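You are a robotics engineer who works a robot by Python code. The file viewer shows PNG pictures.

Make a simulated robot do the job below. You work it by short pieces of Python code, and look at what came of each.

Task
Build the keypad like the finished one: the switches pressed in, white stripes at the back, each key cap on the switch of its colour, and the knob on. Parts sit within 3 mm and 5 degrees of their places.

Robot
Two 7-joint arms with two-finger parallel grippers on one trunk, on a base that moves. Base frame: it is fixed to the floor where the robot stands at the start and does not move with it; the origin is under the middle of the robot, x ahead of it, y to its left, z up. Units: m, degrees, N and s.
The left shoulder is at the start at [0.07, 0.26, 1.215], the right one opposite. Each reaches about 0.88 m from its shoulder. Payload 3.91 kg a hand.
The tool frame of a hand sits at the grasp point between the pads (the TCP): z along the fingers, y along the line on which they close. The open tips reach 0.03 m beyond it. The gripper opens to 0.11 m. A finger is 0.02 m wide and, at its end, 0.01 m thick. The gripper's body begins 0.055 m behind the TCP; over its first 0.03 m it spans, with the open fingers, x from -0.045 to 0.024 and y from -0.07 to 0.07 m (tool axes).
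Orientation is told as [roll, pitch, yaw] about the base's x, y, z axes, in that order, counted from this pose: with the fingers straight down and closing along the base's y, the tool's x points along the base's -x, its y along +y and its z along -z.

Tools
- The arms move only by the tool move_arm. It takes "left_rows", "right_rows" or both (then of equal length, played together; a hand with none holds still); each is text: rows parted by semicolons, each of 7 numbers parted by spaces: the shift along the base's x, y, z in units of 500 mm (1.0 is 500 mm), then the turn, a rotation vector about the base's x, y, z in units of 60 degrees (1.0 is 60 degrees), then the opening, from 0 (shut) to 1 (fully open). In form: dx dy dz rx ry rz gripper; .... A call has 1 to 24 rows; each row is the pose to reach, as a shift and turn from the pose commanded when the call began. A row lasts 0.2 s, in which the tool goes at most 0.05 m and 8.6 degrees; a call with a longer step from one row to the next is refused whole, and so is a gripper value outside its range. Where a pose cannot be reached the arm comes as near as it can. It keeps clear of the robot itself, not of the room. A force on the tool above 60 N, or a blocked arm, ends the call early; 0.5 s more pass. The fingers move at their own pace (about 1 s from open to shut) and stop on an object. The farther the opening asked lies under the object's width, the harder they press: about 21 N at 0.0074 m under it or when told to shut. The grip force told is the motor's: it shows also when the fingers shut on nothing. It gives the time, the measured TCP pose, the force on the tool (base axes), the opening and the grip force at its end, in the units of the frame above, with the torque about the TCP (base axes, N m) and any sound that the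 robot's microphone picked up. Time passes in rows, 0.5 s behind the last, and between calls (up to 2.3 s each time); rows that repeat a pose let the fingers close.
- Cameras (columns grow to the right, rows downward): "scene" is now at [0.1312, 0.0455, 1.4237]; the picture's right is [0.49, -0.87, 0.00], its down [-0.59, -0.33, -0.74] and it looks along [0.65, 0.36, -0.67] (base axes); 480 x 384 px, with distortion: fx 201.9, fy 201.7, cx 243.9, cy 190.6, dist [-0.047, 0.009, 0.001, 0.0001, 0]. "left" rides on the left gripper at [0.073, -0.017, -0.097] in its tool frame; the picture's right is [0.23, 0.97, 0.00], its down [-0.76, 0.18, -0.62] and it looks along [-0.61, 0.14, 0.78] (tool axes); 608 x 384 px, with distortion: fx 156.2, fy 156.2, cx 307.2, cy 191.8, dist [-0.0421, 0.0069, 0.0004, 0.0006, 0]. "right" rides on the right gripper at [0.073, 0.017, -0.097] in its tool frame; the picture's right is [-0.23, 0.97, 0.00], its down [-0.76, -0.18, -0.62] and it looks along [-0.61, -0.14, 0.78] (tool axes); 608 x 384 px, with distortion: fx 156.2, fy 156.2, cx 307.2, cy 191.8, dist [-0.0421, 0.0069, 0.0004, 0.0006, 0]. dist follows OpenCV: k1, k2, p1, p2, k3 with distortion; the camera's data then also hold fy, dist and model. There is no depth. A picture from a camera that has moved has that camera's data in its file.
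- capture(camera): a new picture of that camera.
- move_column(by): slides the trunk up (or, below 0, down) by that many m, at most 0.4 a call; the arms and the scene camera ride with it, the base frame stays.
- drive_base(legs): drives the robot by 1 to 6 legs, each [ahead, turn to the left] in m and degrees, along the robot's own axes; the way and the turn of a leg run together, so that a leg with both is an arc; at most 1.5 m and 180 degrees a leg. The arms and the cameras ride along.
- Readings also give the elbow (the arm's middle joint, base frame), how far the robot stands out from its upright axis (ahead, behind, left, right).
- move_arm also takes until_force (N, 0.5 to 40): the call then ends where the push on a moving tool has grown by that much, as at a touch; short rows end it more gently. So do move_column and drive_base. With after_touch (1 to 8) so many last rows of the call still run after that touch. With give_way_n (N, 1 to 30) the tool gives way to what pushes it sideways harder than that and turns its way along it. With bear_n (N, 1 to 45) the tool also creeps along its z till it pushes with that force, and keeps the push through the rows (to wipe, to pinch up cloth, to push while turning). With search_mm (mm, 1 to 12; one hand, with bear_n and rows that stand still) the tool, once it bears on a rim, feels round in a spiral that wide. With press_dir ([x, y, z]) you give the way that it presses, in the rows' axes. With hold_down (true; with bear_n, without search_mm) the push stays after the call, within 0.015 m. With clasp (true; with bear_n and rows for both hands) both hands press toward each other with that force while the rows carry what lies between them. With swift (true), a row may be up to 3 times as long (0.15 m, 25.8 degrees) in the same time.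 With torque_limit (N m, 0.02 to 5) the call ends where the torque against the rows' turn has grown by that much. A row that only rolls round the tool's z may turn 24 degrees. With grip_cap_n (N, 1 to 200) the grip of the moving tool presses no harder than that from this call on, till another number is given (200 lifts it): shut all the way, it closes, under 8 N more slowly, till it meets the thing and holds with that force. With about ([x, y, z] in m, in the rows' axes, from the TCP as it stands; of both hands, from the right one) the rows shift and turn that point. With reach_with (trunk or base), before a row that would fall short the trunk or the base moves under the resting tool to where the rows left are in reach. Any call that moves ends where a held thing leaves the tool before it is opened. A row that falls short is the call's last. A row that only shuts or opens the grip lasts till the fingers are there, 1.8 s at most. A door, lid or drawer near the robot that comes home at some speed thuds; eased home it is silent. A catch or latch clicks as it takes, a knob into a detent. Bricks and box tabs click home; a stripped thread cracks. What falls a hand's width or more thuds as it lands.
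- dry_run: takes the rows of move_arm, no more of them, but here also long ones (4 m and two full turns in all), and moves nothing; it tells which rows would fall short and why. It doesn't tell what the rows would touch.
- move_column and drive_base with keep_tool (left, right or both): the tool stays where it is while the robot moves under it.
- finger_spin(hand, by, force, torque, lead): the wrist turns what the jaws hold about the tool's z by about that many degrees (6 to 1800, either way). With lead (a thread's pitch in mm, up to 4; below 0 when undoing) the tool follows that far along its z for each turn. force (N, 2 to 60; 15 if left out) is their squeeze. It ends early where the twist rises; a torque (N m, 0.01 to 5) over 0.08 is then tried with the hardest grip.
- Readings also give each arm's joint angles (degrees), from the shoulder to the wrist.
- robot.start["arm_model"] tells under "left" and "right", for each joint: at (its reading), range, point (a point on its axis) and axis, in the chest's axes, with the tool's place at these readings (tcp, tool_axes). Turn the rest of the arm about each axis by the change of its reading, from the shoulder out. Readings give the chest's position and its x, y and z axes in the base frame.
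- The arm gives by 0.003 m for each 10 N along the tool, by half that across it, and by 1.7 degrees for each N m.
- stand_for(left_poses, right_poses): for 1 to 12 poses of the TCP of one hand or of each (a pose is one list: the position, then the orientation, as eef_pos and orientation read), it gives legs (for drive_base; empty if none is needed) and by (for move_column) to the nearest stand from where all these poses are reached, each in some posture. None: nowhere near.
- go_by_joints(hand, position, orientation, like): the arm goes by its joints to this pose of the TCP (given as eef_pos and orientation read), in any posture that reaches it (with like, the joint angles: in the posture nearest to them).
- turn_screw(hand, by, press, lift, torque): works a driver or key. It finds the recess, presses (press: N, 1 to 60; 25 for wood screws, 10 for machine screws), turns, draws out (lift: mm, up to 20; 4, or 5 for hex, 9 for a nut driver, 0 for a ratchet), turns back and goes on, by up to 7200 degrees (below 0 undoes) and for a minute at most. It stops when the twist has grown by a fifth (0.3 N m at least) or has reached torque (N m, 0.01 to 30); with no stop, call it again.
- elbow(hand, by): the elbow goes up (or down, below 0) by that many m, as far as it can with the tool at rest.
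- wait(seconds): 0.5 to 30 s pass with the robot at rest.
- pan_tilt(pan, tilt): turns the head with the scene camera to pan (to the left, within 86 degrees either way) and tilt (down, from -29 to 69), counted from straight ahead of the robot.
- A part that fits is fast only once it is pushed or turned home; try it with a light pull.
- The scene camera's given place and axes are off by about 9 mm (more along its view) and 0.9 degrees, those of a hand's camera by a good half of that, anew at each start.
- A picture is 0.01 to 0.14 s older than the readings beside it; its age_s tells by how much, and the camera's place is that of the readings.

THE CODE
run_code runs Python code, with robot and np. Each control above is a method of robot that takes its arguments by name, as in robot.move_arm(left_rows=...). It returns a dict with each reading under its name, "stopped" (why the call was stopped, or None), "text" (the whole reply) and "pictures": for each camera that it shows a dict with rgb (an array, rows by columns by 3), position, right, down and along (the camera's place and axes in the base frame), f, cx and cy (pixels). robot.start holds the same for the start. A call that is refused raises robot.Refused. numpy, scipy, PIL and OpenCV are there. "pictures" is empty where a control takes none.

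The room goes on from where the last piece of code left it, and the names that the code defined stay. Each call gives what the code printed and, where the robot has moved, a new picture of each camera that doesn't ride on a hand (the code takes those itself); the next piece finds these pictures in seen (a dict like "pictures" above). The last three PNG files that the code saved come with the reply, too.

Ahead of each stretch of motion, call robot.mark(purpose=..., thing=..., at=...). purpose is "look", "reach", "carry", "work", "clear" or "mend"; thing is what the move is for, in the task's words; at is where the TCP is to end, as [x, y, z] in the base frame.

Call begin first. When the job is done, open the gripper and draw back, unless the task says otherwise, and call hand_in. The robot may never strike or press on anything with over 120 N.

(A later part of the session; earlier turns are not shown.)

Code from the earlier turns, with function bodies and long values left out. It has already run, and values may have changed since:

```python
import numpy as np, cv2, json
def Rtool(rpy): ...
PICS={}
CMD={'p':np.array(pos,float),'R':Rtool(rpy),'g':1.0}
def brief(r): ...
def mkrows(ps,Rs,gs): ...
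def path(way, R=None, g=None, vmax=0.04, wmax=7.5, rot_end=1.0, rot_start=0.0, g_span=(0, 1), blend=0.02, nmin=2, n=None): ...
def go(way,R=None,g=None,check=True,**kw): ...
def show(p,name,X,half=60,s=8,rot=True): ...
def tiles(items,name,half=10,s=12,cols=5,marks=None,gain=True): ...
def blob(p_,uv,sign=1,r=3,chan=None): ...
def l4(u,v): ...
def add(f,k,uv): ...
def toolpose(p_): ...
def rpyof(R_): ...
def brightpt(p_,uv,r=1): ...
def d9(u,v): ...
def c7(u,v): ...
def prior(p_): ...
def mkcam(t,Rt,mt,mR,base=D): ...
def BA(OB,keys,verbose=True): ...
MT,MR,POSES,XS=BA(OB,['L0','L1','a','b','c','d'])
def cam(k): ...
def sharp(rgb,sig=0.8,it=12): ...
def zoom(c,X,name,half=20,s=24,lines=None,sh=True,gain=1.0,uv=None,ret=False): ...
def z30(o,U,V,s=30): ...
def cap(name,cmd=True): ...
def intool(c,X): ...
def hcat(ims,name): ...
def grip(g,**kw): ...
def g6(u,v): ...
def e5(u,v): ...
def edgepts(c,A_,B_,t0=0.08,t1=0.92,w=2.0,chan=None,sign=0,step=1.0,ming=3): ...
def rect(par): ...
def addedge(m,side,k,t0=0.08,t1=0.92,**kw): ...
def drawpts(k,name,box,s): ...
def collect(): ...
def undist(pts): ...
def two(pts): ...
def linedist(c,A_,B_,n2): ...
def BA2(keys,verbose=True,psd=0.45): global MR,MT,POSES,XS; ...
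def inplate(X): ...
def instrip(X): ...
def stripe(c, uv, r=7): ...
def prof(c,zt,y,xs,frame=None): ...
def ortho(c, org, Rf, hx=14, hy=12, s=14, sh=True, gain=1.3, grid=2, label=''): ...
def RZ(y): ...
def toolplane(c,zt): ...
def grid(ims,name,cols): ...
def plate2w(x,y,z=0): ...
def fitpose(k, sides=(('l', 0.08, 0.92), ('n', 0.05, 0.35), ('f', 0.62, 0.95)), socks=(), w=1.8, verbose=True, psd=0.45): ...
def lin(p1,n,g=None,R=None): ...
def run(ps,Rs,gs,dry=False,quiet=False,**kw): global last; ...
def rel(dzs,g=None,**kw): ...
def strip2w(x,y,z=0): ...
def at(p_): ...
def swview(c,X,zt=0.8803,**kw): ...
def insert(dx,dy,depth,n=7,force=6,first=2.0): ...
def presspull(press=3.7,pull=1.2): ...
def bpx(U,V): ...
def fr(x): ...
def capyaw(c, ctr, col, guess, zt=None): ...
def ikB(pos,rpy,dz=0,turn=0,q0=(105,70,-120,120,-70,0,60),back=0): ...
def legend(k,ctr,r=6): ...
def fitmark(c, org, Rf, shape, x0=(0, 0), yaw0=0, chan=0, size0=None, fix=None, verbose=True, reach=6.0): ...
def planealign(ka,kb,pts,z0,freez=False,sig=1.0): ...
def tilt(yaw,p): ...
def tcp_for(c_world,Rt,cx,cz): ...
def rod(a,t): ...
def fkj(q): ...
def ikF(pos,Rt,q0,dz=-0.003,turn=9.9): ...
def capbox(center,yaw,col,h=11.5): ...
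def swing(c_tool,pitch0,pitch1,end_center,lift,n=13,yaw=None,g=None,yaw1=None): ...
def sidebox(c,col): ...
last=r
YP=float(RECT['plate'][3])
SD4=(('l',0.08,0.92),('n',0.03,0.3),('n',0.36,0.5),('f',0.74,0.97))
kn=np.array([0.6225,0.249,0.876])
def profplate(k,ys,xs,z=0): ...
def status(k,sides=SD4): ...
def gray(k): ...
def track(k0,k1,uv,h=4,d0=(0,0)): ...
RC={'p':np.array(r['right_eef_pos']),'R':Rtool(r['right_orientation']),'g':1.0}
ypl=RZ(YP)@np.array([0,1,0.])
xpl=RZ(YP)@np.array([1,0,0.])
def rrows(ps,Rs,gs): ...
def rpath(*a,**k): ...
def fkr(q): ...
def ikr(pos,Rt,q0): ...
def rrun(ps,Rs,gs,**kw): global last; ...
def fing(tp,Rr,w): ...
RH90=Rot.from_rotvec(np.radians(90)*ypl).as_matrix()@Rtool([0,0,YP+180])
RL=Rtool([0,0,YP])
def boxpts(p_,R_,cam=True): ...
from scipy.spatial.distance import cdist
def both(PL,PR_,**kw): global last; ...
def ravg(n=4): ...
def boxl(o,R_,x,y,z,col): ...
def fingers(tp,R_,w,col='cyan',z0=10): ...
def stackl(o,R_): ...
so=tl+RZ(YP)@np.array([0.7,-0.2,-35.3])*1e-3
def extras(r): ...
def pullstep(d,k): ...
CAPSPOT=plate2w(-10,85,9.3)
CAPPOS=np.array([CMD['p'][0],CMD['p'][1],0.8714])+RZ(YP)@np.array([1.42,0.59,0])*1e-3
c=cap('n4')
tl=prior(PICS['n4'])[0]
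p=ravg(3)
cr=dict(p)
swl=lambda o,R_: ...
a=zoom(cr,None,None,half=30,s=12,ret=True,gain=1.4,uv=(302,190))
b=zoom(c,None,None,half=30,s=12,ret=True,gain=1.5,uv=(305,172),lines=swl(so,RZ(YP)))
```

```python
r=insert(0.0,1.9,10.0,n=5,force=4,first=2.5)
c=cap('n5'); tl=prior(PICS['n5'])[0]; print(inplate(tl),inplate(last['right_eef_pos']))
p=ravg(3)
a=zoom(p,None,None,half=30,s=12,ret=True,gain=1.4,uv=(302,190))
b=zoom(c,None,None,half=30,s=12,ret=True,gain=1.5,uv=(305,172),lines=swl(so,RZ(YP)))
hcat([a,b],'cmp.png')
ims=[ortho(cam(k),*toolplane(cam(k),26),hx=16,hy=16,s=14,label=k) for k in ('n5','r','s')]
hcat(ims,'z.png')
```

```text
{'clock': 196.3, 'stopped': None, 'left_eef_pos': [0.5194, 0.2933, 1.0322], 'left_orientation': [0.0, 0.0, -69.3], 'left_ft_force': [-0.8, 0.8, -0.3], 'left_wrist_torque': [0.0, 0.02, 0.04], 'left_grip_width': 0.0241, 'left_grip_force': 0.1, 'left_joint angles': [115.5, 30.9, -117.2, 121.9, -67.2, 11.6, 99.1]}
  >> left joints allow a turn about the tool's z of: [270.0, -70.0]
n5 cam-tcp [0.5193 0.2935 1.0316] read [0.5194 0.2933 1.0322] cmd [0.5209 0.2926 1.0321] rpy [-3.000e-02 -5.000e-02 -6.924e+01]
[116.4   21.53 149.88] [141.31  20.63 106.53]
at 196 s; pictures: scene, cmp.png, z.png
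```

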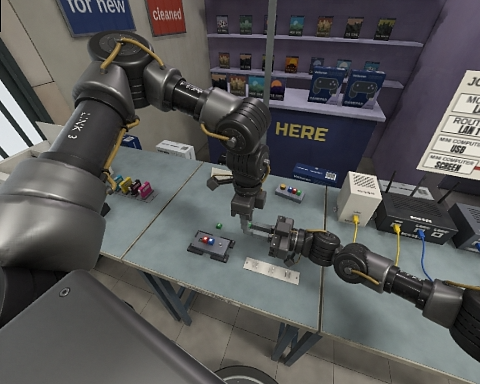

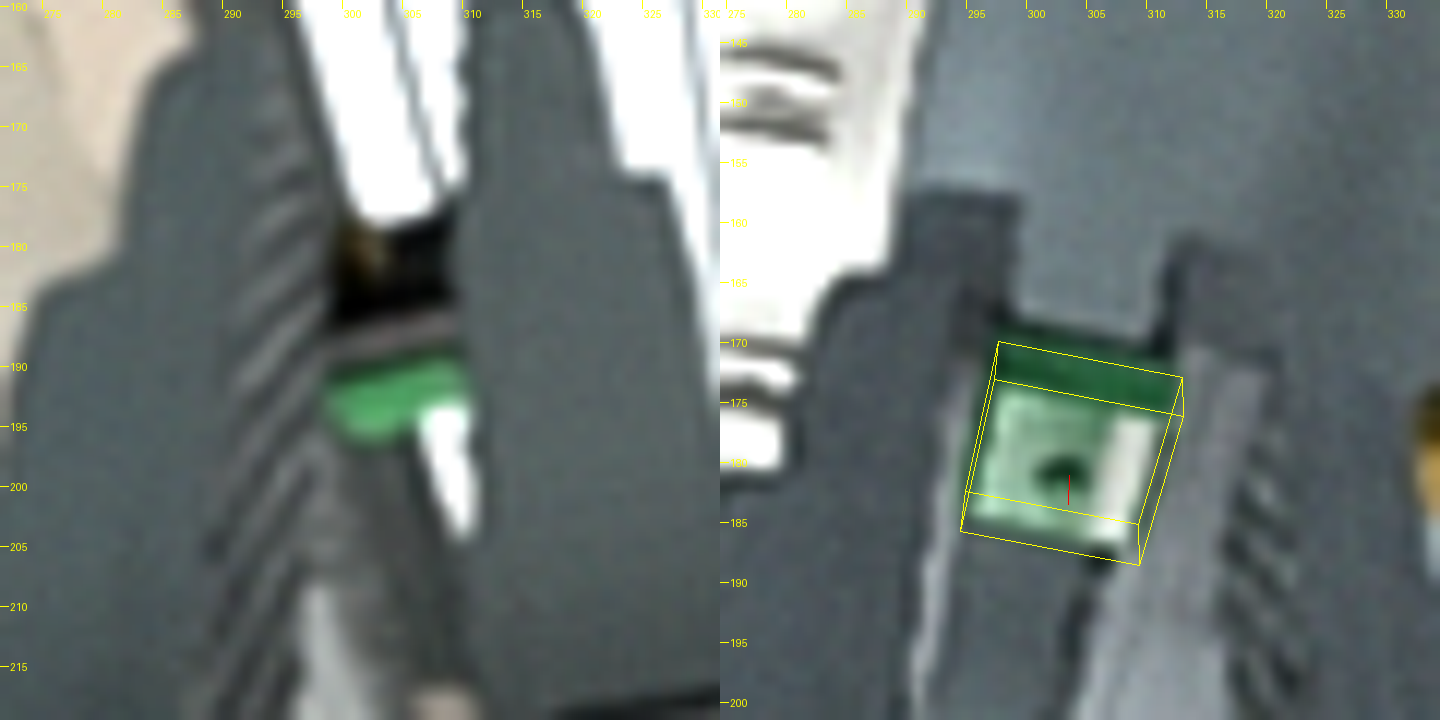

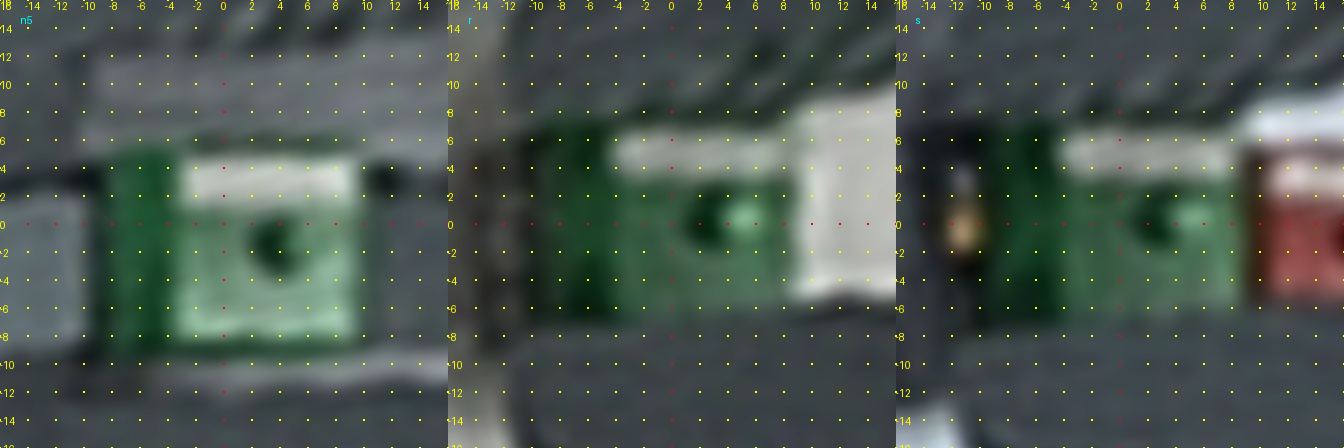

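```python
pn=CMD['p']-ypl*1.2e-3
r=run([pn,pn],[RL]*2,[0.17,0.0])
c=cap('n6'); print(last['right_ft_force'],last['right_grip_width'])
ims=[ortho(cam(k),*toolplane(cam(k),26),hx=16,hy=16,s=14,label=k) for k in ('n6','s')]
p=ravg(3)
hcat(ims+[zoom(p,None,None,half=22,s=10,ret=True,gain=1.4,uv=(302,190))],'z.png')
```

```text
{'clock': 197.0, 'stopped': None, 'left_eef_pos': [0.5183, 0.2927, 1.0326], 'left_orientation': [-0.1, 0.0, -69.3], 'left_ft_force': [-1.0, -1.3, -0.4], 'left_wrist_torque': [-0.02, 0.06, 0.02], 'left_grip_width': 0.0148, 'left_grip_force': 21.0, 'left_joint angles': [115.4, 30.9, -117.2, 122.0, -67.2, 11.6, 99.2]}
  >> left joints allow a turn about the tool's z of: [270.0, -70.0]
n6 cam-tcp [0.5185 0.2934 1.0321] read [0.5183 0.2927 1.0326] cmd [0.5198 0.2921 1.0321] rpy [ -0.22  -0.07 -69.29]
[0.8, -0.3, -0.1] 0.013
at 197 s; pictures: scene, z.png
```

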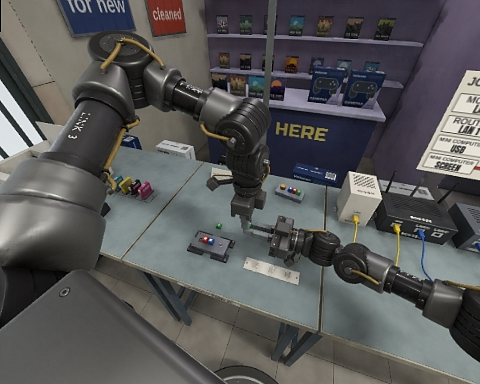

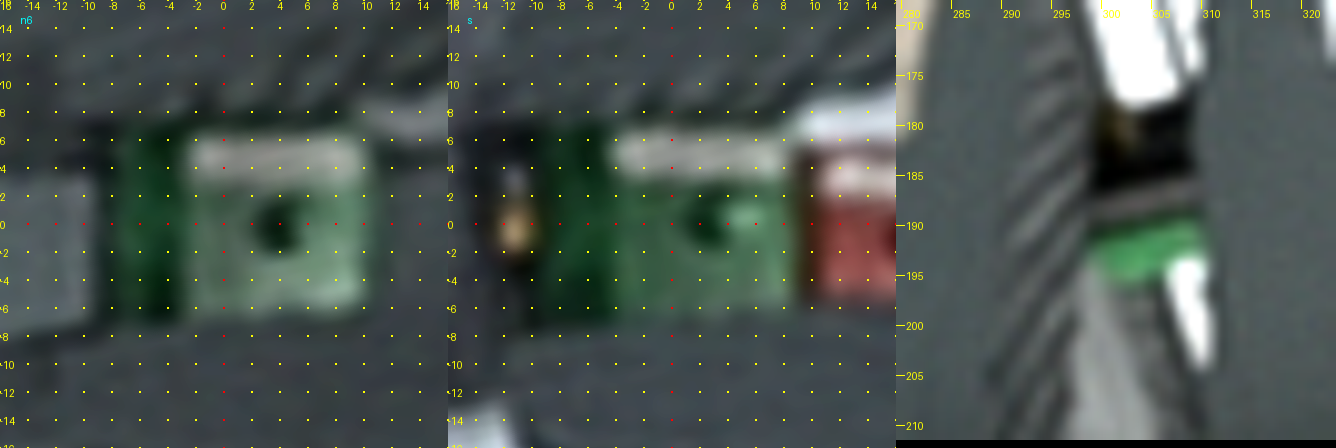

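```python
RPARK=np.array([0.60,-0.20,1.17]); RPR=Rtool([0,0,60])
pr0=RC['p'].copy()
R1=[[pr0,pr0+xpl*0.003,pr0+xpl*0.015],[RH90]*3,[0.3,0.3,0.3]]
keep=dict(RC); RC.update(p=R1[0][-1],g=0.3)
R2=rpath([pr0+xpl*0.07+[0,0,0.015],RPARK],RPR,1.0,vmax=0.048,blend=0.05,rot_start=0.15,g_span=(0.3,1.0)); RC.update(keep)
PRp=[a+b for a,b in zip(R1,R2)]; N=len(PRp[0])
L2=path([plate2w(60,12,140),plate2w(-42,0,85),plate2w(-41.5,0,43)],RL,0.0,blend=0.03,n=min(11,N-3))
PLp=[[CMD['p']]*3+L2[0],[RL]*3+L2[1],[0.0]*3+L2[2]]
PLp=[x+[x[-1]]*(N-len(x)) for x in PLp]
print(N,[round(float(cdist(boxpts(a,Ra),boxpts(b,Rb)).min()*1e3)) for a,Ra,b,Rb in zip(PLp[0],PLp[1],PRp[0],PRp[1])],min(boxpts(b,Rb)[:,2].min() for b,Rb in zip(PRp[0],PRp[1])))
t=robot.dry_run(left_rows=mkrows(*PLp),right_rows=rrows(*PRp))['text']; print(t)
if t.count('short')==0:
    robot.mark(purpose='mend',thing='green switch',at=plate2w(-39.9,0,31.7).round(4).tolist())
    r=both(PLp,PRp)
    cap('n7'); c=fitpose('n7',sides=SD4)
    ims=[ortho(c,*toolplane(c,26),hx=16,hy=16,s=14,label='n7'),ortho(c,plate2w(-36.06,0,0),RZ(YP),hx=16,hy=16,s=14),zoom(c,None,None,half=32,s=7,ret=True,gain=1.4,uv=(305,175))]
    hcat(ims,'z.png')
```

```text
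19 [4, 5, 4, 23, 59, 93, 125, 170, 220, 273, 327, 373, 410, 445, 479, 498, 513, 524, 528] 0.8927736960037345
every row is in reach
{'clock': 202.6, 'stopped': None, 'left_eef_pos': [0.4432, 0.4337, 0.9251], 'left_orientation': [0.0, 0.0, -69.3], 'left_ft_force': [-0.3, 0.5, -0.2], 'left_wrist_torque': [-0.02, 0.0, 0.0], 'left_grip_width': 0.0148, 'left_grip_force': 20.8, 'left_joint angles': [104.5, 55.5, -125.6, 124.7, -65.9, -6.1, 76.3]}
  >> left joints allow a turn about the tool's z of: [250.0, -90.0]
  >> right joints allow a turn about the tool's z of: [50.0, -290.0]
{'right_eef_pos': [0.5995, -0.1985, 1.1708], 'right_orientation': [-0.1, 0.0, 59.8], 'right_ft_force': [-1.1, 0.6, -0.2], 'right_wrist_torque': [0.0, 0.0, 0.0], 'right_grip_width': 0.1101, 'right_grip_force': 0.1, 'right_joint angles': [136.2, 38.3, -118.8, 119.9, -74.2, 31.2, 117.0], 'right_elbow': [0.4825, -0.4149, 1.4626]} [0.1116, -0.0006, 1.2478]
n7 cam-tcp [0.4426 0.4342 0.9244] read [0.4432 0.4337 0.9251] cmd [0.4442 0.4334 0.9251] rpy [-9.000e-02 -5.000e-02 -6.925e+01]
n7 shift [ 0.93 -0.81  0.02 -0.   -0.01  0.  ] res px [ 0.08  0.01  0.01  0.03  0.01  0.09  0.16 -0.05] tcp in plate [-41.08  -0.06  42.8 ] cmd in plate [-41.5  -0.   43. ] rpy [-8.000e-02 -6.000e-02 -6.925e+01]
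at 203 s; pictures: scene, z.png
```

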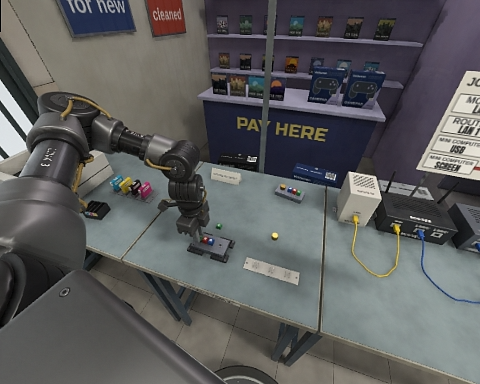

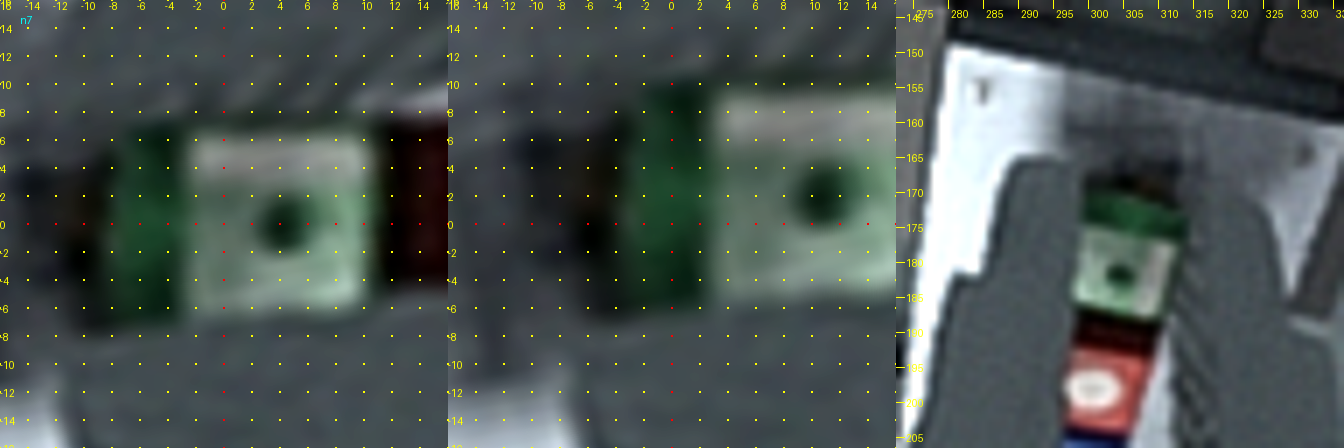

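```python
for k in ('s','t','u'):
    print(k,inplate(POSES[k][0]) if k in POSES else None,PICS[k]['w'])
r=insert(0.9,-0.1,13.5,n=9,force=4,first=1.0)
cap('n8',cmd=False); c=fitpose('n8',sides=SD4)
ims=[ortho(c,*toolplane(c,26),hx=16,hy=16,s=14,label='n8'),ortho(c,plate2w(-36.06,0,5.8),RZ(YP),hx=16,hy=16,s=14),zoom(c,None,None,half=32,s=7,ret=True,gain=1.4,uv=(305,175))]
hcat(ims,'z.png')
```

```text
s [-38.19   0.73  38.31] 0.0143
t [-37.39   0.    31.27] 0.0143
u None 0.0316
{'clock': 204.9, 'stopped': "stopped in row 9 (left hand): the force on the tool changed by as much as was asked; the commanded pose now lies on the row's line, as far along as the tool got", 'left_eef_pos': [0.4445, 0.4324, 0.9151], 'left_orientation': [0.0, 0.0, -69.3], 'left_ft_force': [0.0, 0.1, 0.5], 'left_wrist_torque': [0.02, -0.01, -0.02], 'left_grip_width': 0.0148, 'left_grip_force': 20.5, 'left_joint angles': [102.7, 55.1, -125.6, 123.9, -65.0, -7.3, 75.9]}
  >> left joints allow a turn about the tool's z of: [250.0, -90.0]
  >> heard: snap
  >> stopped in row 9 (left hand): the force on the tool changed by as much as was asked; the commanded pose now lies on the row's line, as far along as the tool got
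n8 cam-tcp [0.4444 0.4319 0.9136] read [0.4445 0.4324 0.9151] cmd [0.4444 0.4325 0.9151] rpy [-7.000e-02 -3.000e-02 -6.926e+01]
n8 shift [ 0.34 -0.33  0.14 -0.   -0.    0.01] res px [ 0.05 -0.   -0.   -0.11 -0.01  0.19  0.    0.01] tcp in plate [-39.84   0.06  32.43] cmd in plate None rpy [-6.000e-02 -3.000e-02 -6.926e+01]
at 205 s; pictures: scene, z.png
```

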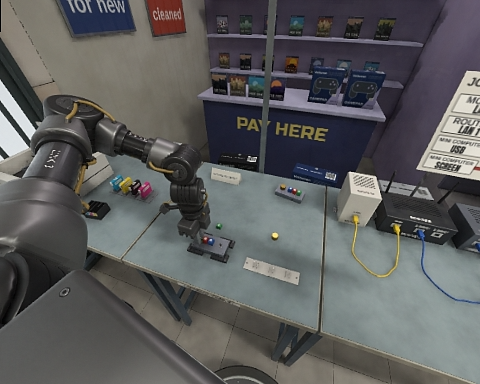

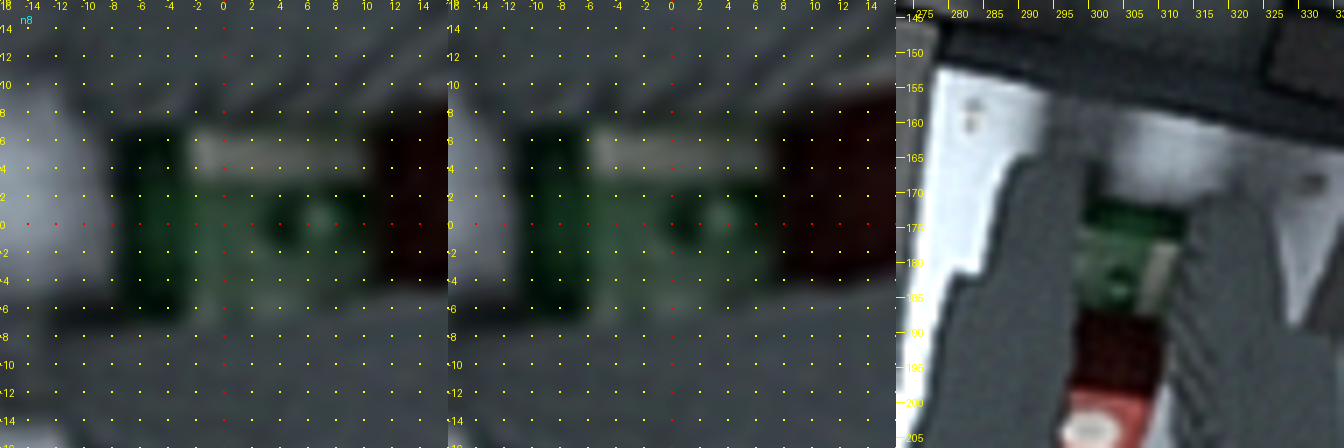

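```python
robot.mark(purpose='work',thing='green switch',at=plate2w(-39.9,0,32).round(4).tolist())
r=rel([-2,-3.8,-3.8,-3.8]); print(r['left_mean force'])
cap('n9',cmd=False); c9=fitpose('n9',sides=SD4)
r=rel([2.2,3.8,4.3,4.3,4.3]); print(r['left_mean force'])
cap('n10',cmd=False); c=fitpose('n10',sides=SD4)
ims=[ortho(cam(k),plate2w(-36.06,0,5.8),RZ(YP),hx=16,hy=16,s=14,gain=2,label=k) for k in ('n9','n10','u')]
hcat(ims,'z.png')
```

```text
{'clock': 205.8, 'stopped': None, 'left_eef_pos': [0.4435, 0.4315, 0.9138], 'left_orientation': [0.0, 0.0, -69.2], 'left_ft_force': [2.1, 0.5, 4.6], 'left_wrist_torque': [0.03, -0.07, -0.04], 'left_grip_width': 0.0148, 'left_grip_force': 20.8, 'left_joint angles': [102.5, 55.2, -125.5, 124.0, -64.8, -7.7, 75.7]}
  >> left joints allow a turn about the tool's z of: [250.0, -90.0]
[1.51, 0.66, 6.63]
n9 cam-tcp [0.4443 0.4316 0.9127] read [0.4435 0.4315 0.9138] cmd [0.4444 0.4325 0.9113] rpy [-2.000e-02 -8.000e-02 -6.923e+01]
n9 shift [ 0.86  0.33  0.21  0.01 -0.01  0.01] res px [ 0.08 -0.09 -0.03 -0.16  0.02  0.22  0.01 -0.09] tcp in plate [-3.989e+01  3.000e-02  3.138e+01] cmd in plate None rpy [-1.000e-02 -8.000e-02 -6.923e+01]
{'clock': 206.9, 'stopped': None, 'left_eef_pos': [0.4434, 0.4315, 0.9142], 'left_orientation': [-0.1, 0.0, -69.2], 'left_ft_force': [2.6, -1.4, -0.3], 'left_wrist_torque': [0.0, -0.1, -0.06], 'left_grip_width': 0.0148, 'left_grip_force': 21.0, 'left_joint angles': [102.6, 55.3, -125.5, 124.1, -65.0, -7.6, 75.8]}
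  >> left joints allow a turn about the tool's z of: [250.0, -90.0]
[2.7, -1.5, -0.24]
n10 cam-tcp [0.4439 0.4325 0.9128] read [0.4434 0.4315 0.9142] cmd [0.4444 0.4325 0.9156] rpy [ -0.1   -0.11 -69.3 ]
n10 shift [ 1.12  0.01  0.04  0.   -0.01  0.02] res px [ 0.05 -0.02 -0.05 -0.12  0.05  0.31 -0.01  0.01] tcp in plate [-40.01   0.08  31.49] cmd in plate None rpy [ -0.09  -0.11 -69.28]
at 207 s; pictures: scene, z.png
```

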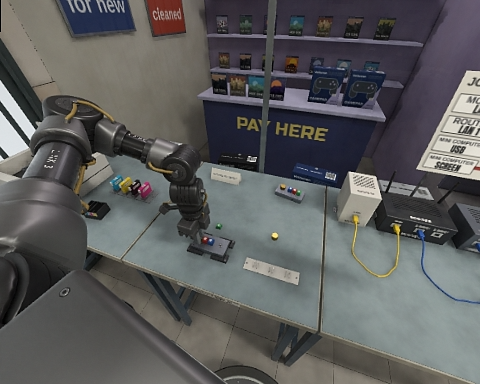

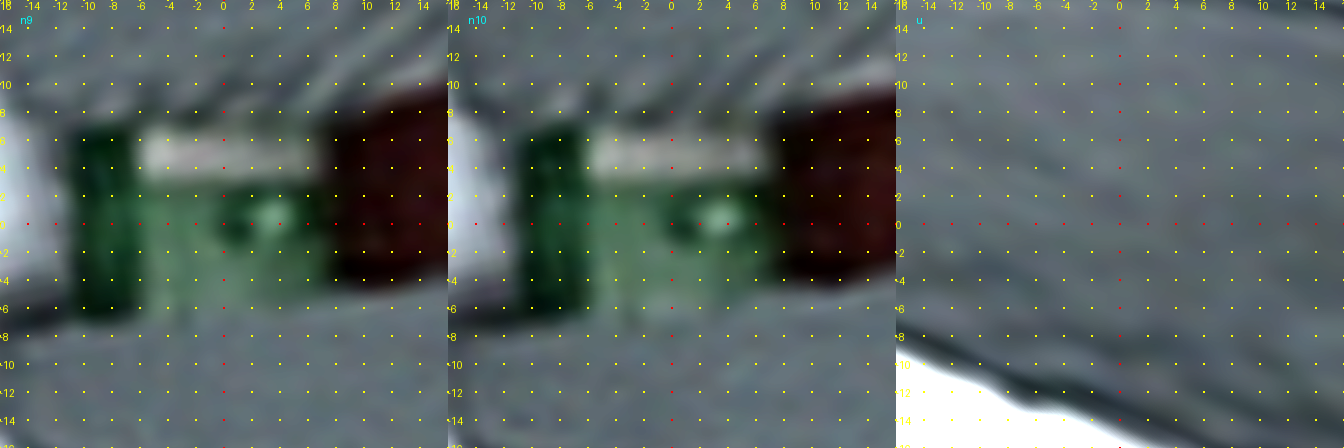

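```python
robot.mark(purpose='clear',thing='green switch',at=plate2w(-40,0,60).round(4).tolist())
r=run([CMD['p']-[0,0,0.0012]],[RL],[0.24],quiet=True); print(extras(r))
gp=np.array([CAPPOS[0],CAPPOS[1],0.8912])-xpl*2e-3
robot.mark(purpose='reach',thing='green key cap',at=gp.round(4).tolist())
r=go([plate2w(-40,0,66),gp+[0,0,0.05],gp+[0,0,0.013]],RL,0.28,vmax=0.035,blend=0.02)
c=cap('n11'); tl=prior(PICS['n11'])[0]
a=fitmark(c,np.array([gp[0],gp[1],0.8714]),RZ(YP),'cr',(2,0),verbose=False); print(a.round(2),'tcp off',(RZ(YP).T@(tl-gp)*1e3).round(2))
zoom(c,None,'z.png',half=70,s=6,gain=1.4,uv=(280,175))
```

```text
[]
6 rows: every row is in reach
{'clock': 209.3, 'stopped': None, 'left_eef_pos': [0.5338, 0.4358, 0.9032], 'left_orientation': [0.0, 0.1, -69.2], 'left_ft_force': [0.9, 0.4, 0.5], 'left_wrist_torque': [-0.03, -0.02, -0.01], 'left_grip_width': 0.0308, 'left_grip_force': 0.2, 'left_joint angles': [99.0, 45.6, -123.0, 104.3, -62.7, -0.1, 67.7]}
  >> left joints allow a turn about the tool's z of: [240.0, -100.0]
n11 cam-tcp [0.5333 0.436  0.9024] read [0.5338 0.4358 0.9032] cmd [0.5352 0.4345 0.9042] rpy [-3.000e-02 -3.000e-02 -6.925e+01]
[ 1.44 -0.4   0.64  4.7   0.61] tcp off [-1.23 -0.67 12.07]
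z.png origin 210 105 scale 6
at 209 s; pictures: scene, z.png
```

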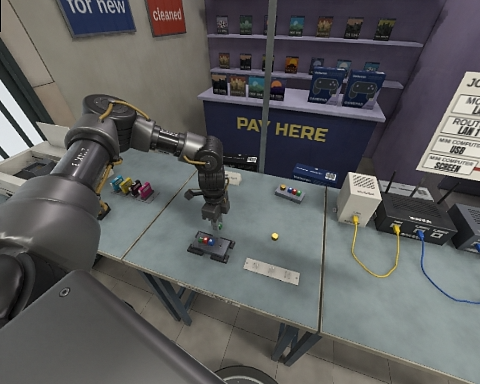

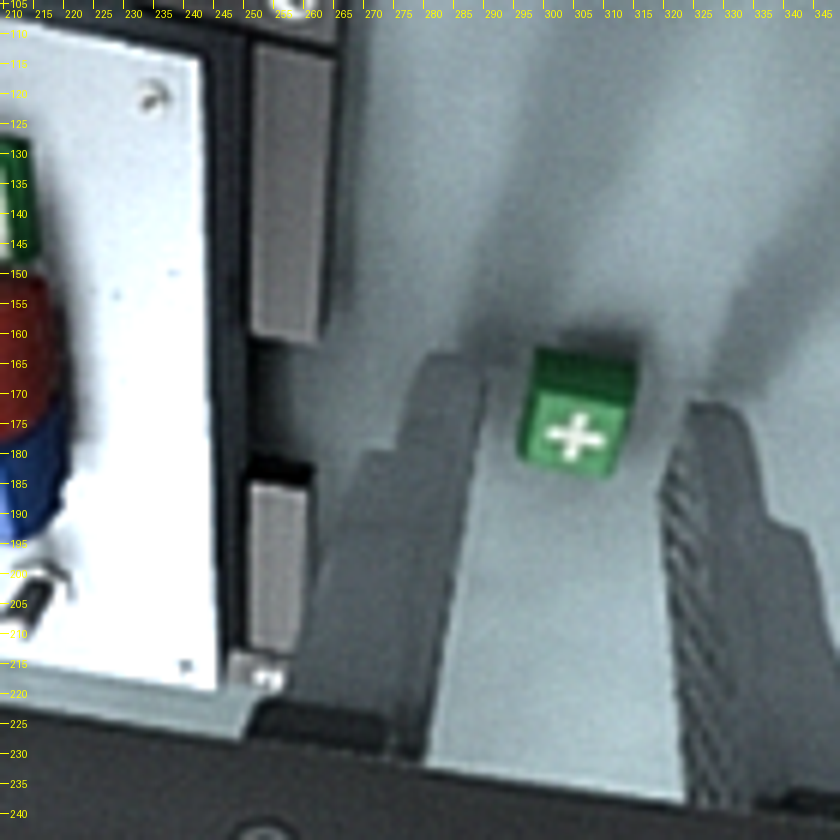

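```python
r=insert(0.4,0.1,12.4,n=4,force=5,first=4.0)
c=cap('n12'); tl=prior(PICS['n12'])[0]
a=fitmark(c,np.array([tl[0],tl[1],0.8714]),RZ(YP),'cr',(2,0),verbose=False); print('cap rel tcp',a.round(2),tl)
if abs(a[1])<2 and 0.8<a[0]<4 and tl[2]<0.8935:
    r=grip(0.0)
    c=cap('n13'); print([fitmark(c,*toolplane(c,z),'cr',(2,0),verbose=False).round(2) for z in (16.5,18.3,20)])
zoom(c,None,'z.png',half=36,s=10,gain=1.4,uv=(304,178))
```

```text
{'clock': 210.5, 'stopped': None, 'left_eef_pos': [0.5348, 0.4344, 0.8921], 'left_orientation': [0.1, 0.1, -69.2], 'left_ft_force': [0.2, 0.2, -0.2], 'left_wrist_torque': [0.04, 0.01, 0.0], 'left_grip_width': 0.0308, 'left_grip_force': 0.0, 'left_joint angles': [97.3, 45.3, -123.1, 103.5, -61.6, -1.2, 67.3]}
  >> left joints allow a turn about the tool's z of: [240.0, -110.0]
n12 cam-tcp [0.5336 0.4341 0.8897] read [0.5348 0.4344 0.8921] cmd [0.5354 0.4342 0.8918] rpy [ 3.000e-02 -1.000e-02 -6.928e+01]
cap rel tcp [ 1.44  1.09 -0.41  4.71  0.62] [0.53460984 0.43422294 0.8912109 ]
{'clock': 211.3, 'stopped': None, 'left_eef_pos': [0.5351, 0.4344, 0.892], 'left_orientation': [0.1, 0.1, -69.2], 'left_ft_force': [0.2, 0.3, 0.4], 'left_wrist_torque': [0.02, -0.01, 0.02], 'left_grip_width': 0.0173, 'left_grip_force': 21.6, 'left_joint angles': [97.3, 45.3, -123.1, 103.4, -61.6, -1.2, 67.3]}
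  >> left joints allow a turn about the tool's z of: [240.0, -110.0]
n13 cam-tcp [0.534  0.4341 0.8896] read [0.5351 0.4344 0.892 ] cmd [0.5354 0.4342 0.8918] rpy [ 3.000e-02 -0.000e+00 -6.928e+01]
[array([-0.43, -0.29,  0.25,  4.66,  0.67]), array([ 0.83, -0.05,  0.25,  4.73,  0.67]), array([2.02, 0.18, 0.23, 4.79, 0.67])]
z.png origin 268 142 scale 10
at 211 s; pictures: scene, z.png
```

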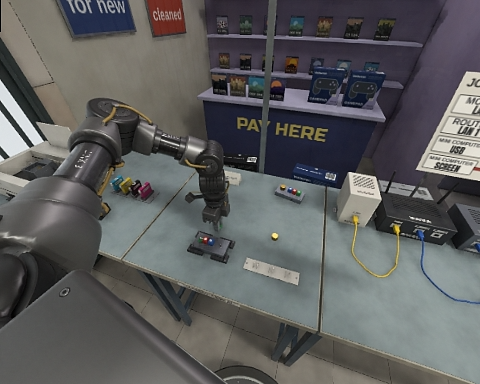

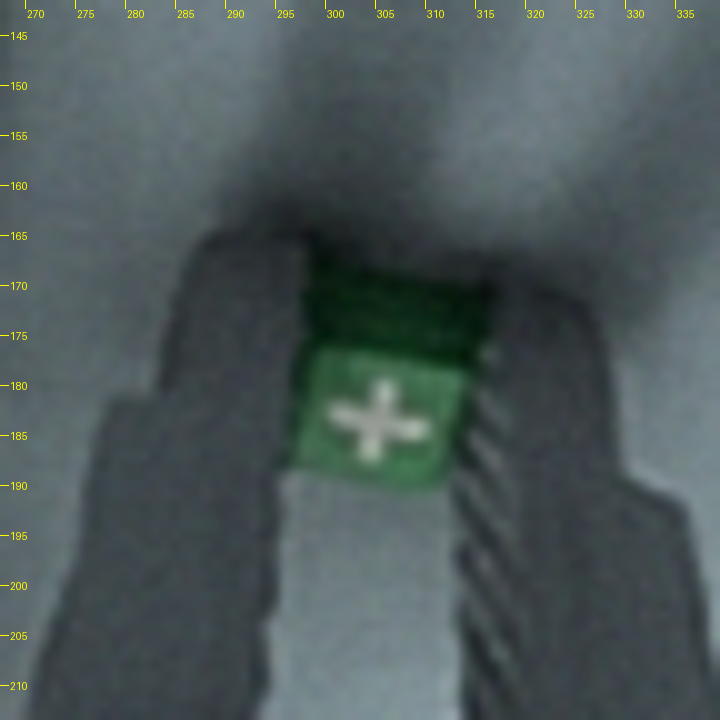

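```python
print('g8',fitmark(cam('g8'),*toolplane(cam('g8'),18.3),'cr',(1,0),verbose=False).round(2))
robot.mark(purpose='carry',thing='green key cap',at=plate2w(-37.4,0,37.4).round(4).tolist())
r=go([CMD['p']+[0,0,0.062],plate2w(-39,0,74),plate2w(-39,0,45.5)],RL,0.0,vmax=0.03,blend=0.02)
cap('n14'); c=fitpose('n14',sides=SD4)
print(fitmark(c,*toolplane(c,18.3),'cr',(1,0),verbose=False).round(2), fitmark(c,plate2w(-17.03,0,18.3),RZ(YP),'ci',(0.2,0.1),verbose=False).round(2))
zoom(c,None,'z.png',half=36,s=10,gain=1.4,uv=(304,178))
```

```text
g8 [ 0.89 -0.12  0.08  4.7   0.65]
8 rows: every row is in reach
{'clock': 213.4, 'stopped': None, 'left_eef_pos': [0.4445, 0.4299, 0.9268], 'left_orientation': [0.0, 0.1, -69.2], 'left_ft_force': [0.5, 0.0, -0.2], 'left_wrist_torque': [0.0, 0.01, -0.01], 'left_grip_width': 0.0173, 'left_grip_force': 21.1, 'left_joint angles': [103.4, 55.5, -124.0, 124.8, -66.7, -6.4, 76.6]}
  >> left joints allow a turn about the tool's z of: [250.0, -90.0]
n14 cam-tcp [0.4446 0.4314 0.9263] read [0.4445 0.4299 0.9268] cmd [0.445  0.431  0.9276] rpy [-1.000e-02 -0.000e+00 -6.924e+01]
n14 shift [ 0.52 -0.02 -0.24  0.   -0.    0.03] res px [-0.01  0.03 -0.19 -0.04  0.12  0.55  0.16 -0.05] tcp in plate [-38.68   0.08  44.58] cmd in plate [-39.   -0.   45.5] rpy [ -0.     0.   -69.21]
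[ 0.86 -0.08  0.25  4.72  0.64] [ 0.55  0.07 -0.    4.35  0.83]
z.png origin 268 142 scale 10
at 213 s; pictures: scene, z.png
```

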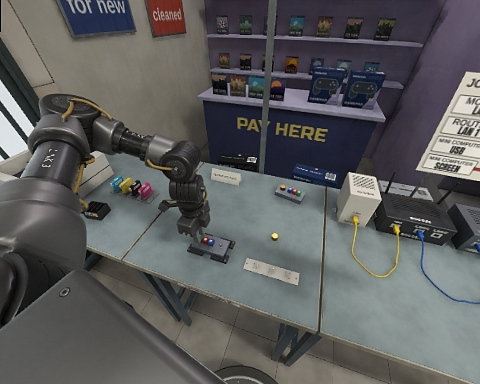

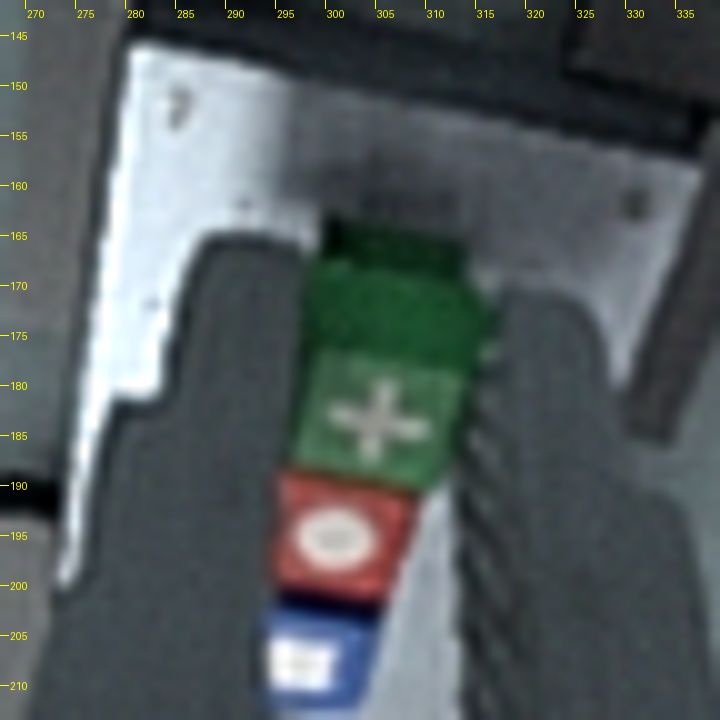

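```python
r=insert(1.1,0.0,9.5,n=7,force=5,first=0.8)
c=status('n15')
zoom(c,None,'z.png',half=36,s=10,gain=1.4,uv=(304,178))
```

```text
{'clock': 215.4, 'stopped': "stopped in row 7 (left hand): the force on the tool changed by as much as was asked; the commanded pose now lies on the row's line, as far along as the tool got", 'left_eef_pos': [0.445, 0.4302, 0.9198], 'left_orientation': [0.1, 0.1, -69.2], 'left_ft_force': [0.2, -0.7, 0.6], 'left_wrist_torque': [-0.01, 0.02, 0.0], 'left_grip_width': 0.0173, 'left_grip_force': 21.0, 'left_joint angles': [102.3, 55.2, -123.9, 124.3, -66.2, -7.1, 76.4]}
  >> left joints allow a turn about the tool's z of: [250.0, -90.0]
  >> stopped in row 7 (left hand): the force on the tool changed by as much as was asked; the commanded pose now lies on the row's line, as far along as the tool got
n15 cam-tcp [0.4439 0.4301 0.9195] read [0.445  0.4302 0.9198] cmd [0.4454 0.43   0.9198] rpy [ 1.000e-02 -3.000e-02 -6.927e+01]
n15 shift [ 1.4  -0.74  0.55 -0.   -0.01  0.02] res px [ 0.02  0.07 -0.08 -0.14  0.02  0.33  0.05 -0.1 ] tcp in plate [-37.21   0.21  38.11] cmd in plate None rpy [ 2.000e-02 -3.000e-02 -6.925e+01]
green [0.76 0.32 0.39 4.77 0.64] red [ 0.26 -0.03 -0.    4.25  0.83] green in tool [ 13.15  -0.96 -44.16   2.92   8.87] []
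z.png origin 268 142 scale 10
at 215 s; pictures: scene, z.png
```

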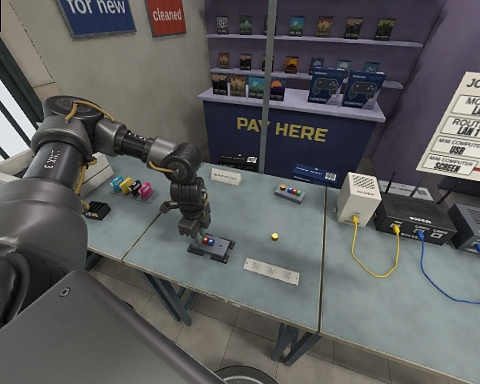

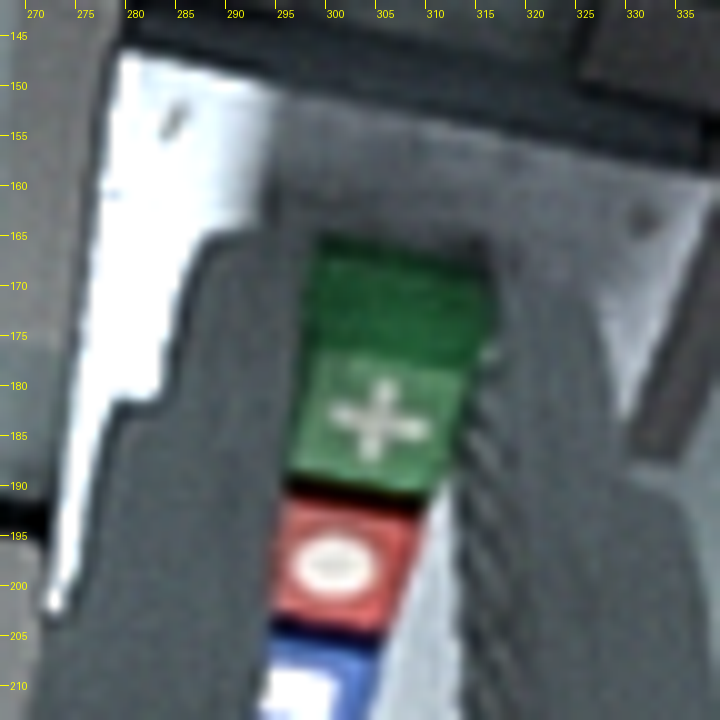

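```python
robot.mark(purpose='work',thing='green key cap',at=plate2w(-37.3,0,37.3).round(4).tolist())
r=rel([-1.6,-3.2,-4.8,-4.8,-4.8]); print(r['left_mean force'])
cap('n16',cmd=False); c=fitpose('n16',sides=SD4)
print(fitmark(c,plate2w(-36.06,0,18.3),RZ(YP),'cr',(0.5,0.1),verbose=False).round(2),fitmark(c,plate2w(-17.03,0,18.3),RZ(YP),'ci',(0.2,0.1),verbose=False).round(2),fitmark(c,*toolplane(c,18.3),'cr',(1,0),verbose=False).round(2))
```

```text
{'clock': 216.5, 'stopped': None, 'left_eef_pos': [0.4439, 0.4292, 0.9189], 'left_orientation': [0.3, -0.1, -69.3], 'left_ft_force': [1.1, 1.0, 11.3], 'left_wrist_torque': [0.01, -0.02, -0.02], 'left_grip_width': 0.0173, 'left_grip_force': 21.1, 'left_joint angles': [101.9, 55.3, -123.9, 124.3, -66.0, -7.7, 76.3]}
  >> left joints allow a turn about the tool's z of: [250.0, -90.0]
  >> heard: snap
[1.37, 1.63, 11.41]
n16 cam-tcp [0.4439 0.4289 0.9191] read [0.4439 0.4292 0.9189] cmd [0.4454 0.43   0.915 ] rpy [  0.3   -0.15 -69.28]
n16 shift [ 1.73  0.1   0.06  0.   -0.01  0.02] res px [-0.    0.02 -0.1  -0.1   0.07  0.39  0.05 -0.06] tcp in plate [-37.04  -0.09  37.  ] cmd in plate None rpy [  0.31  -0.15 -69.26]
[0.22 0.02 0.06 4.67 0.63] [ 0.42  0.02 -0.    4.25  0.82] [ 0.88 -0.05  0.    4.65  0.63]
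at 217 s; pictures: scene
```

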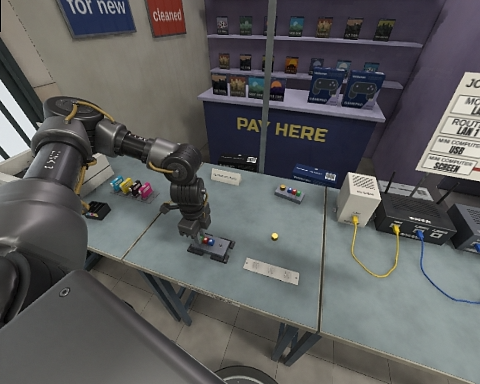

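```python
robot.mark(purpose='clear',thing='green key cap',at=plate2w(-37.3,0,70).round(4).tolist())
pq=CMD['p']+[0,0,0.0032]
r=run([pq,pq,pq],[RL]*3,[0.0,0.0,0.26])
print(kn)
ims=[ortho(cam(k),np.array([kn[0],kn[1],0.8755]),RZ(YP),hx=24,hy=24,s=9,grid=4,label=k) for k in ('m16','n4','n5')]
hcat(ims,'z.png')
cap('n17',cmd=False); c=fitpose('n17',sides=SD4)
print(fitmark(c,plate2w(-36.06,0,18.3),RZ(YP),'cr',(0.5,0.1),verbose=False).round(2),fitmark(c,plate2w(-17.03,0,18.3),RZ(YP),'ci',(0.2,0.1),verbose=False).round(2),fitmark(c,plate2w(2,0,18.3),RZ(YP),'sq',(0.2,0.1),verbose=False).round(2))
zoom(c,None,'cmp.png',half=45,s=9,gain=1.4,uv=(304,185))
```

```text
{'clock': 217.6, 'stopped': None, 'left_eef_pos': [0.4448, 0.4302, 0.9183], 'left_orientation': [0.0, -0.1, -69.2], 'left_ft_force': [-0.7, -0.4, 0.5], 'left_wrist_torque': [0.02, 0.03, 0.01], 'left_grip_width': 0.028, 'left_grip_force': 0.0, 'left_joint angles': [101.8, 55.1, -123.9, 124.1, -66.0, -7.4, 76.2]}
  >> left joints allow a turn about the tool's z of: [250.0, -90.0]
[0.6225 0.249  0.876 ]
n17 cam-tcp [0.445  0.43   0.9186] read [0.4448 0.4302 0.9183] cmd [0.4454 0.43   0.9182] rpy [-2.000e-02 -1.000e-01 -6.927e+01]
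n17 shift [ 0.63 -0.45  0.19 -0.   -0.01 -0.03] res px [ 0.09 -0.02  0.69 -0.45  0.51 -0.4 ] tcp in plate [-3.756e+01 -3.000e-02  3.658e+01] cmd in plate None rpy [-1.000e-02 -1.100e-01 -6.929e+01]
[ 0.45 -0.2  -0.27  4.63  0.67] [ 0.68 -0.21 -0.    4.22  0.72] [ 0.61 -0.31 -1.74  3.74  0.73]
cmp.png origin 259 140 scale 9
at 218 s; pictures: scene, z.png, cmp.png
```

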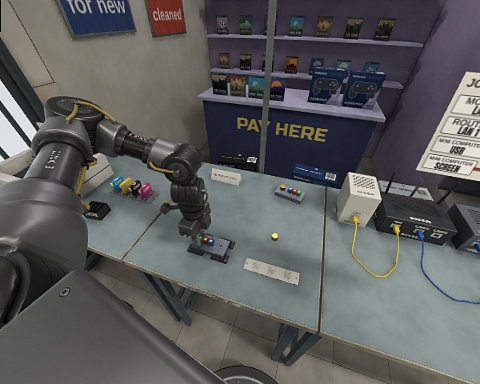

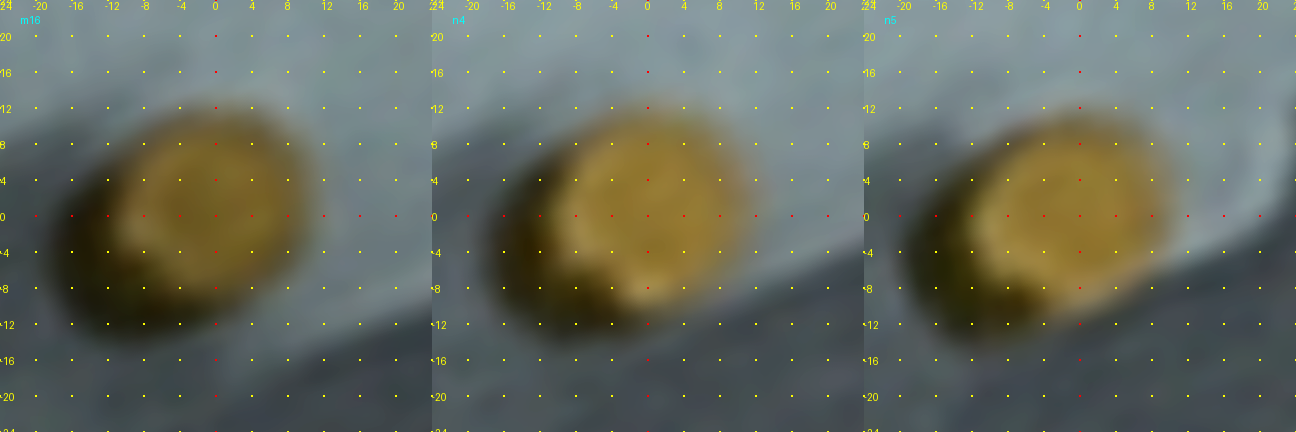

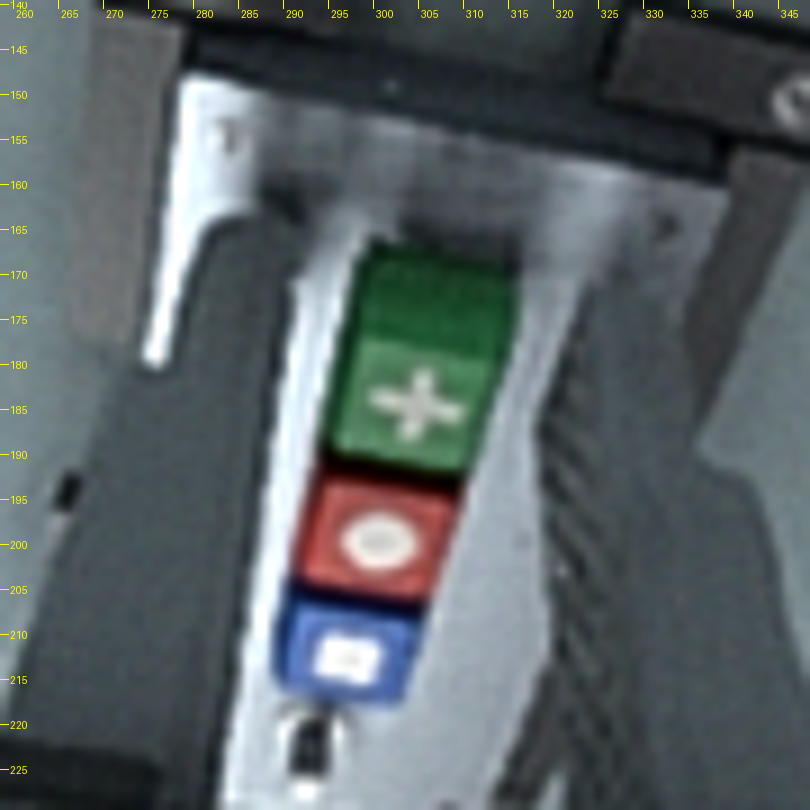

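```python
KN=np.array([kn[0],kn[1],0.8935])+ypl*0.8e-3
robot.mark(purpose='reach',thing='knob',at=KN.round(4).tolist())
r=go([plate2w(-37.5,0,80),KN+[0,0,0.062],KN+[0,0,0.016]],RL,0.34,vmax=0.04,blend=0.025,g_span=(0.25,0.7))
c=cap('k0'); tl=prior(PICS['k0'])[0]; print((RZ(YP).T@(tl-KN)*1e3).round(2))
a=ortho(c,np.array([KN[0],KN[1],0.8755]),RZ(YP),hx=24,hy=20,s=14,grid=2); b=zoom(c,None,None,half=35,s=8,ret=True,gain=1.3,uv=(305,175))
hcat([a,b],'z.png')
```

```text
11 rows: every row is in reach
{'clock': 220.6, 'stopped': None, 'left_eef_pos': [0.6227, 0.2489, 0.9107], 'left_orientation': [0.1, 0.0, -69.2], 'left_ft_force': [0.1, 0.0, -0.1], 'left_wrist_torque': [0.0, 0.01, -0.02], 'left_grip_width': 0.0372, 'left_grip_force': 0.1, 'left_joint angles': [95.5, 17.2, -116.7, 90.4, -64.9, 5.0, 84.0]}
  >> left joints allow a turn about the tool's z of: [270.0, -90.0]
k0 cam-tcp [0.6224 0.2494 0.9102] read [0.6227 0.2489 0.9107] cmd [0.6232 0.2493 0.9095] rpy [ 1.500e-01 -1.000e-02 -6.922e+01]
[-0.07 -0.47 16.63]
at 221 s; pictures: scene, z.png
```

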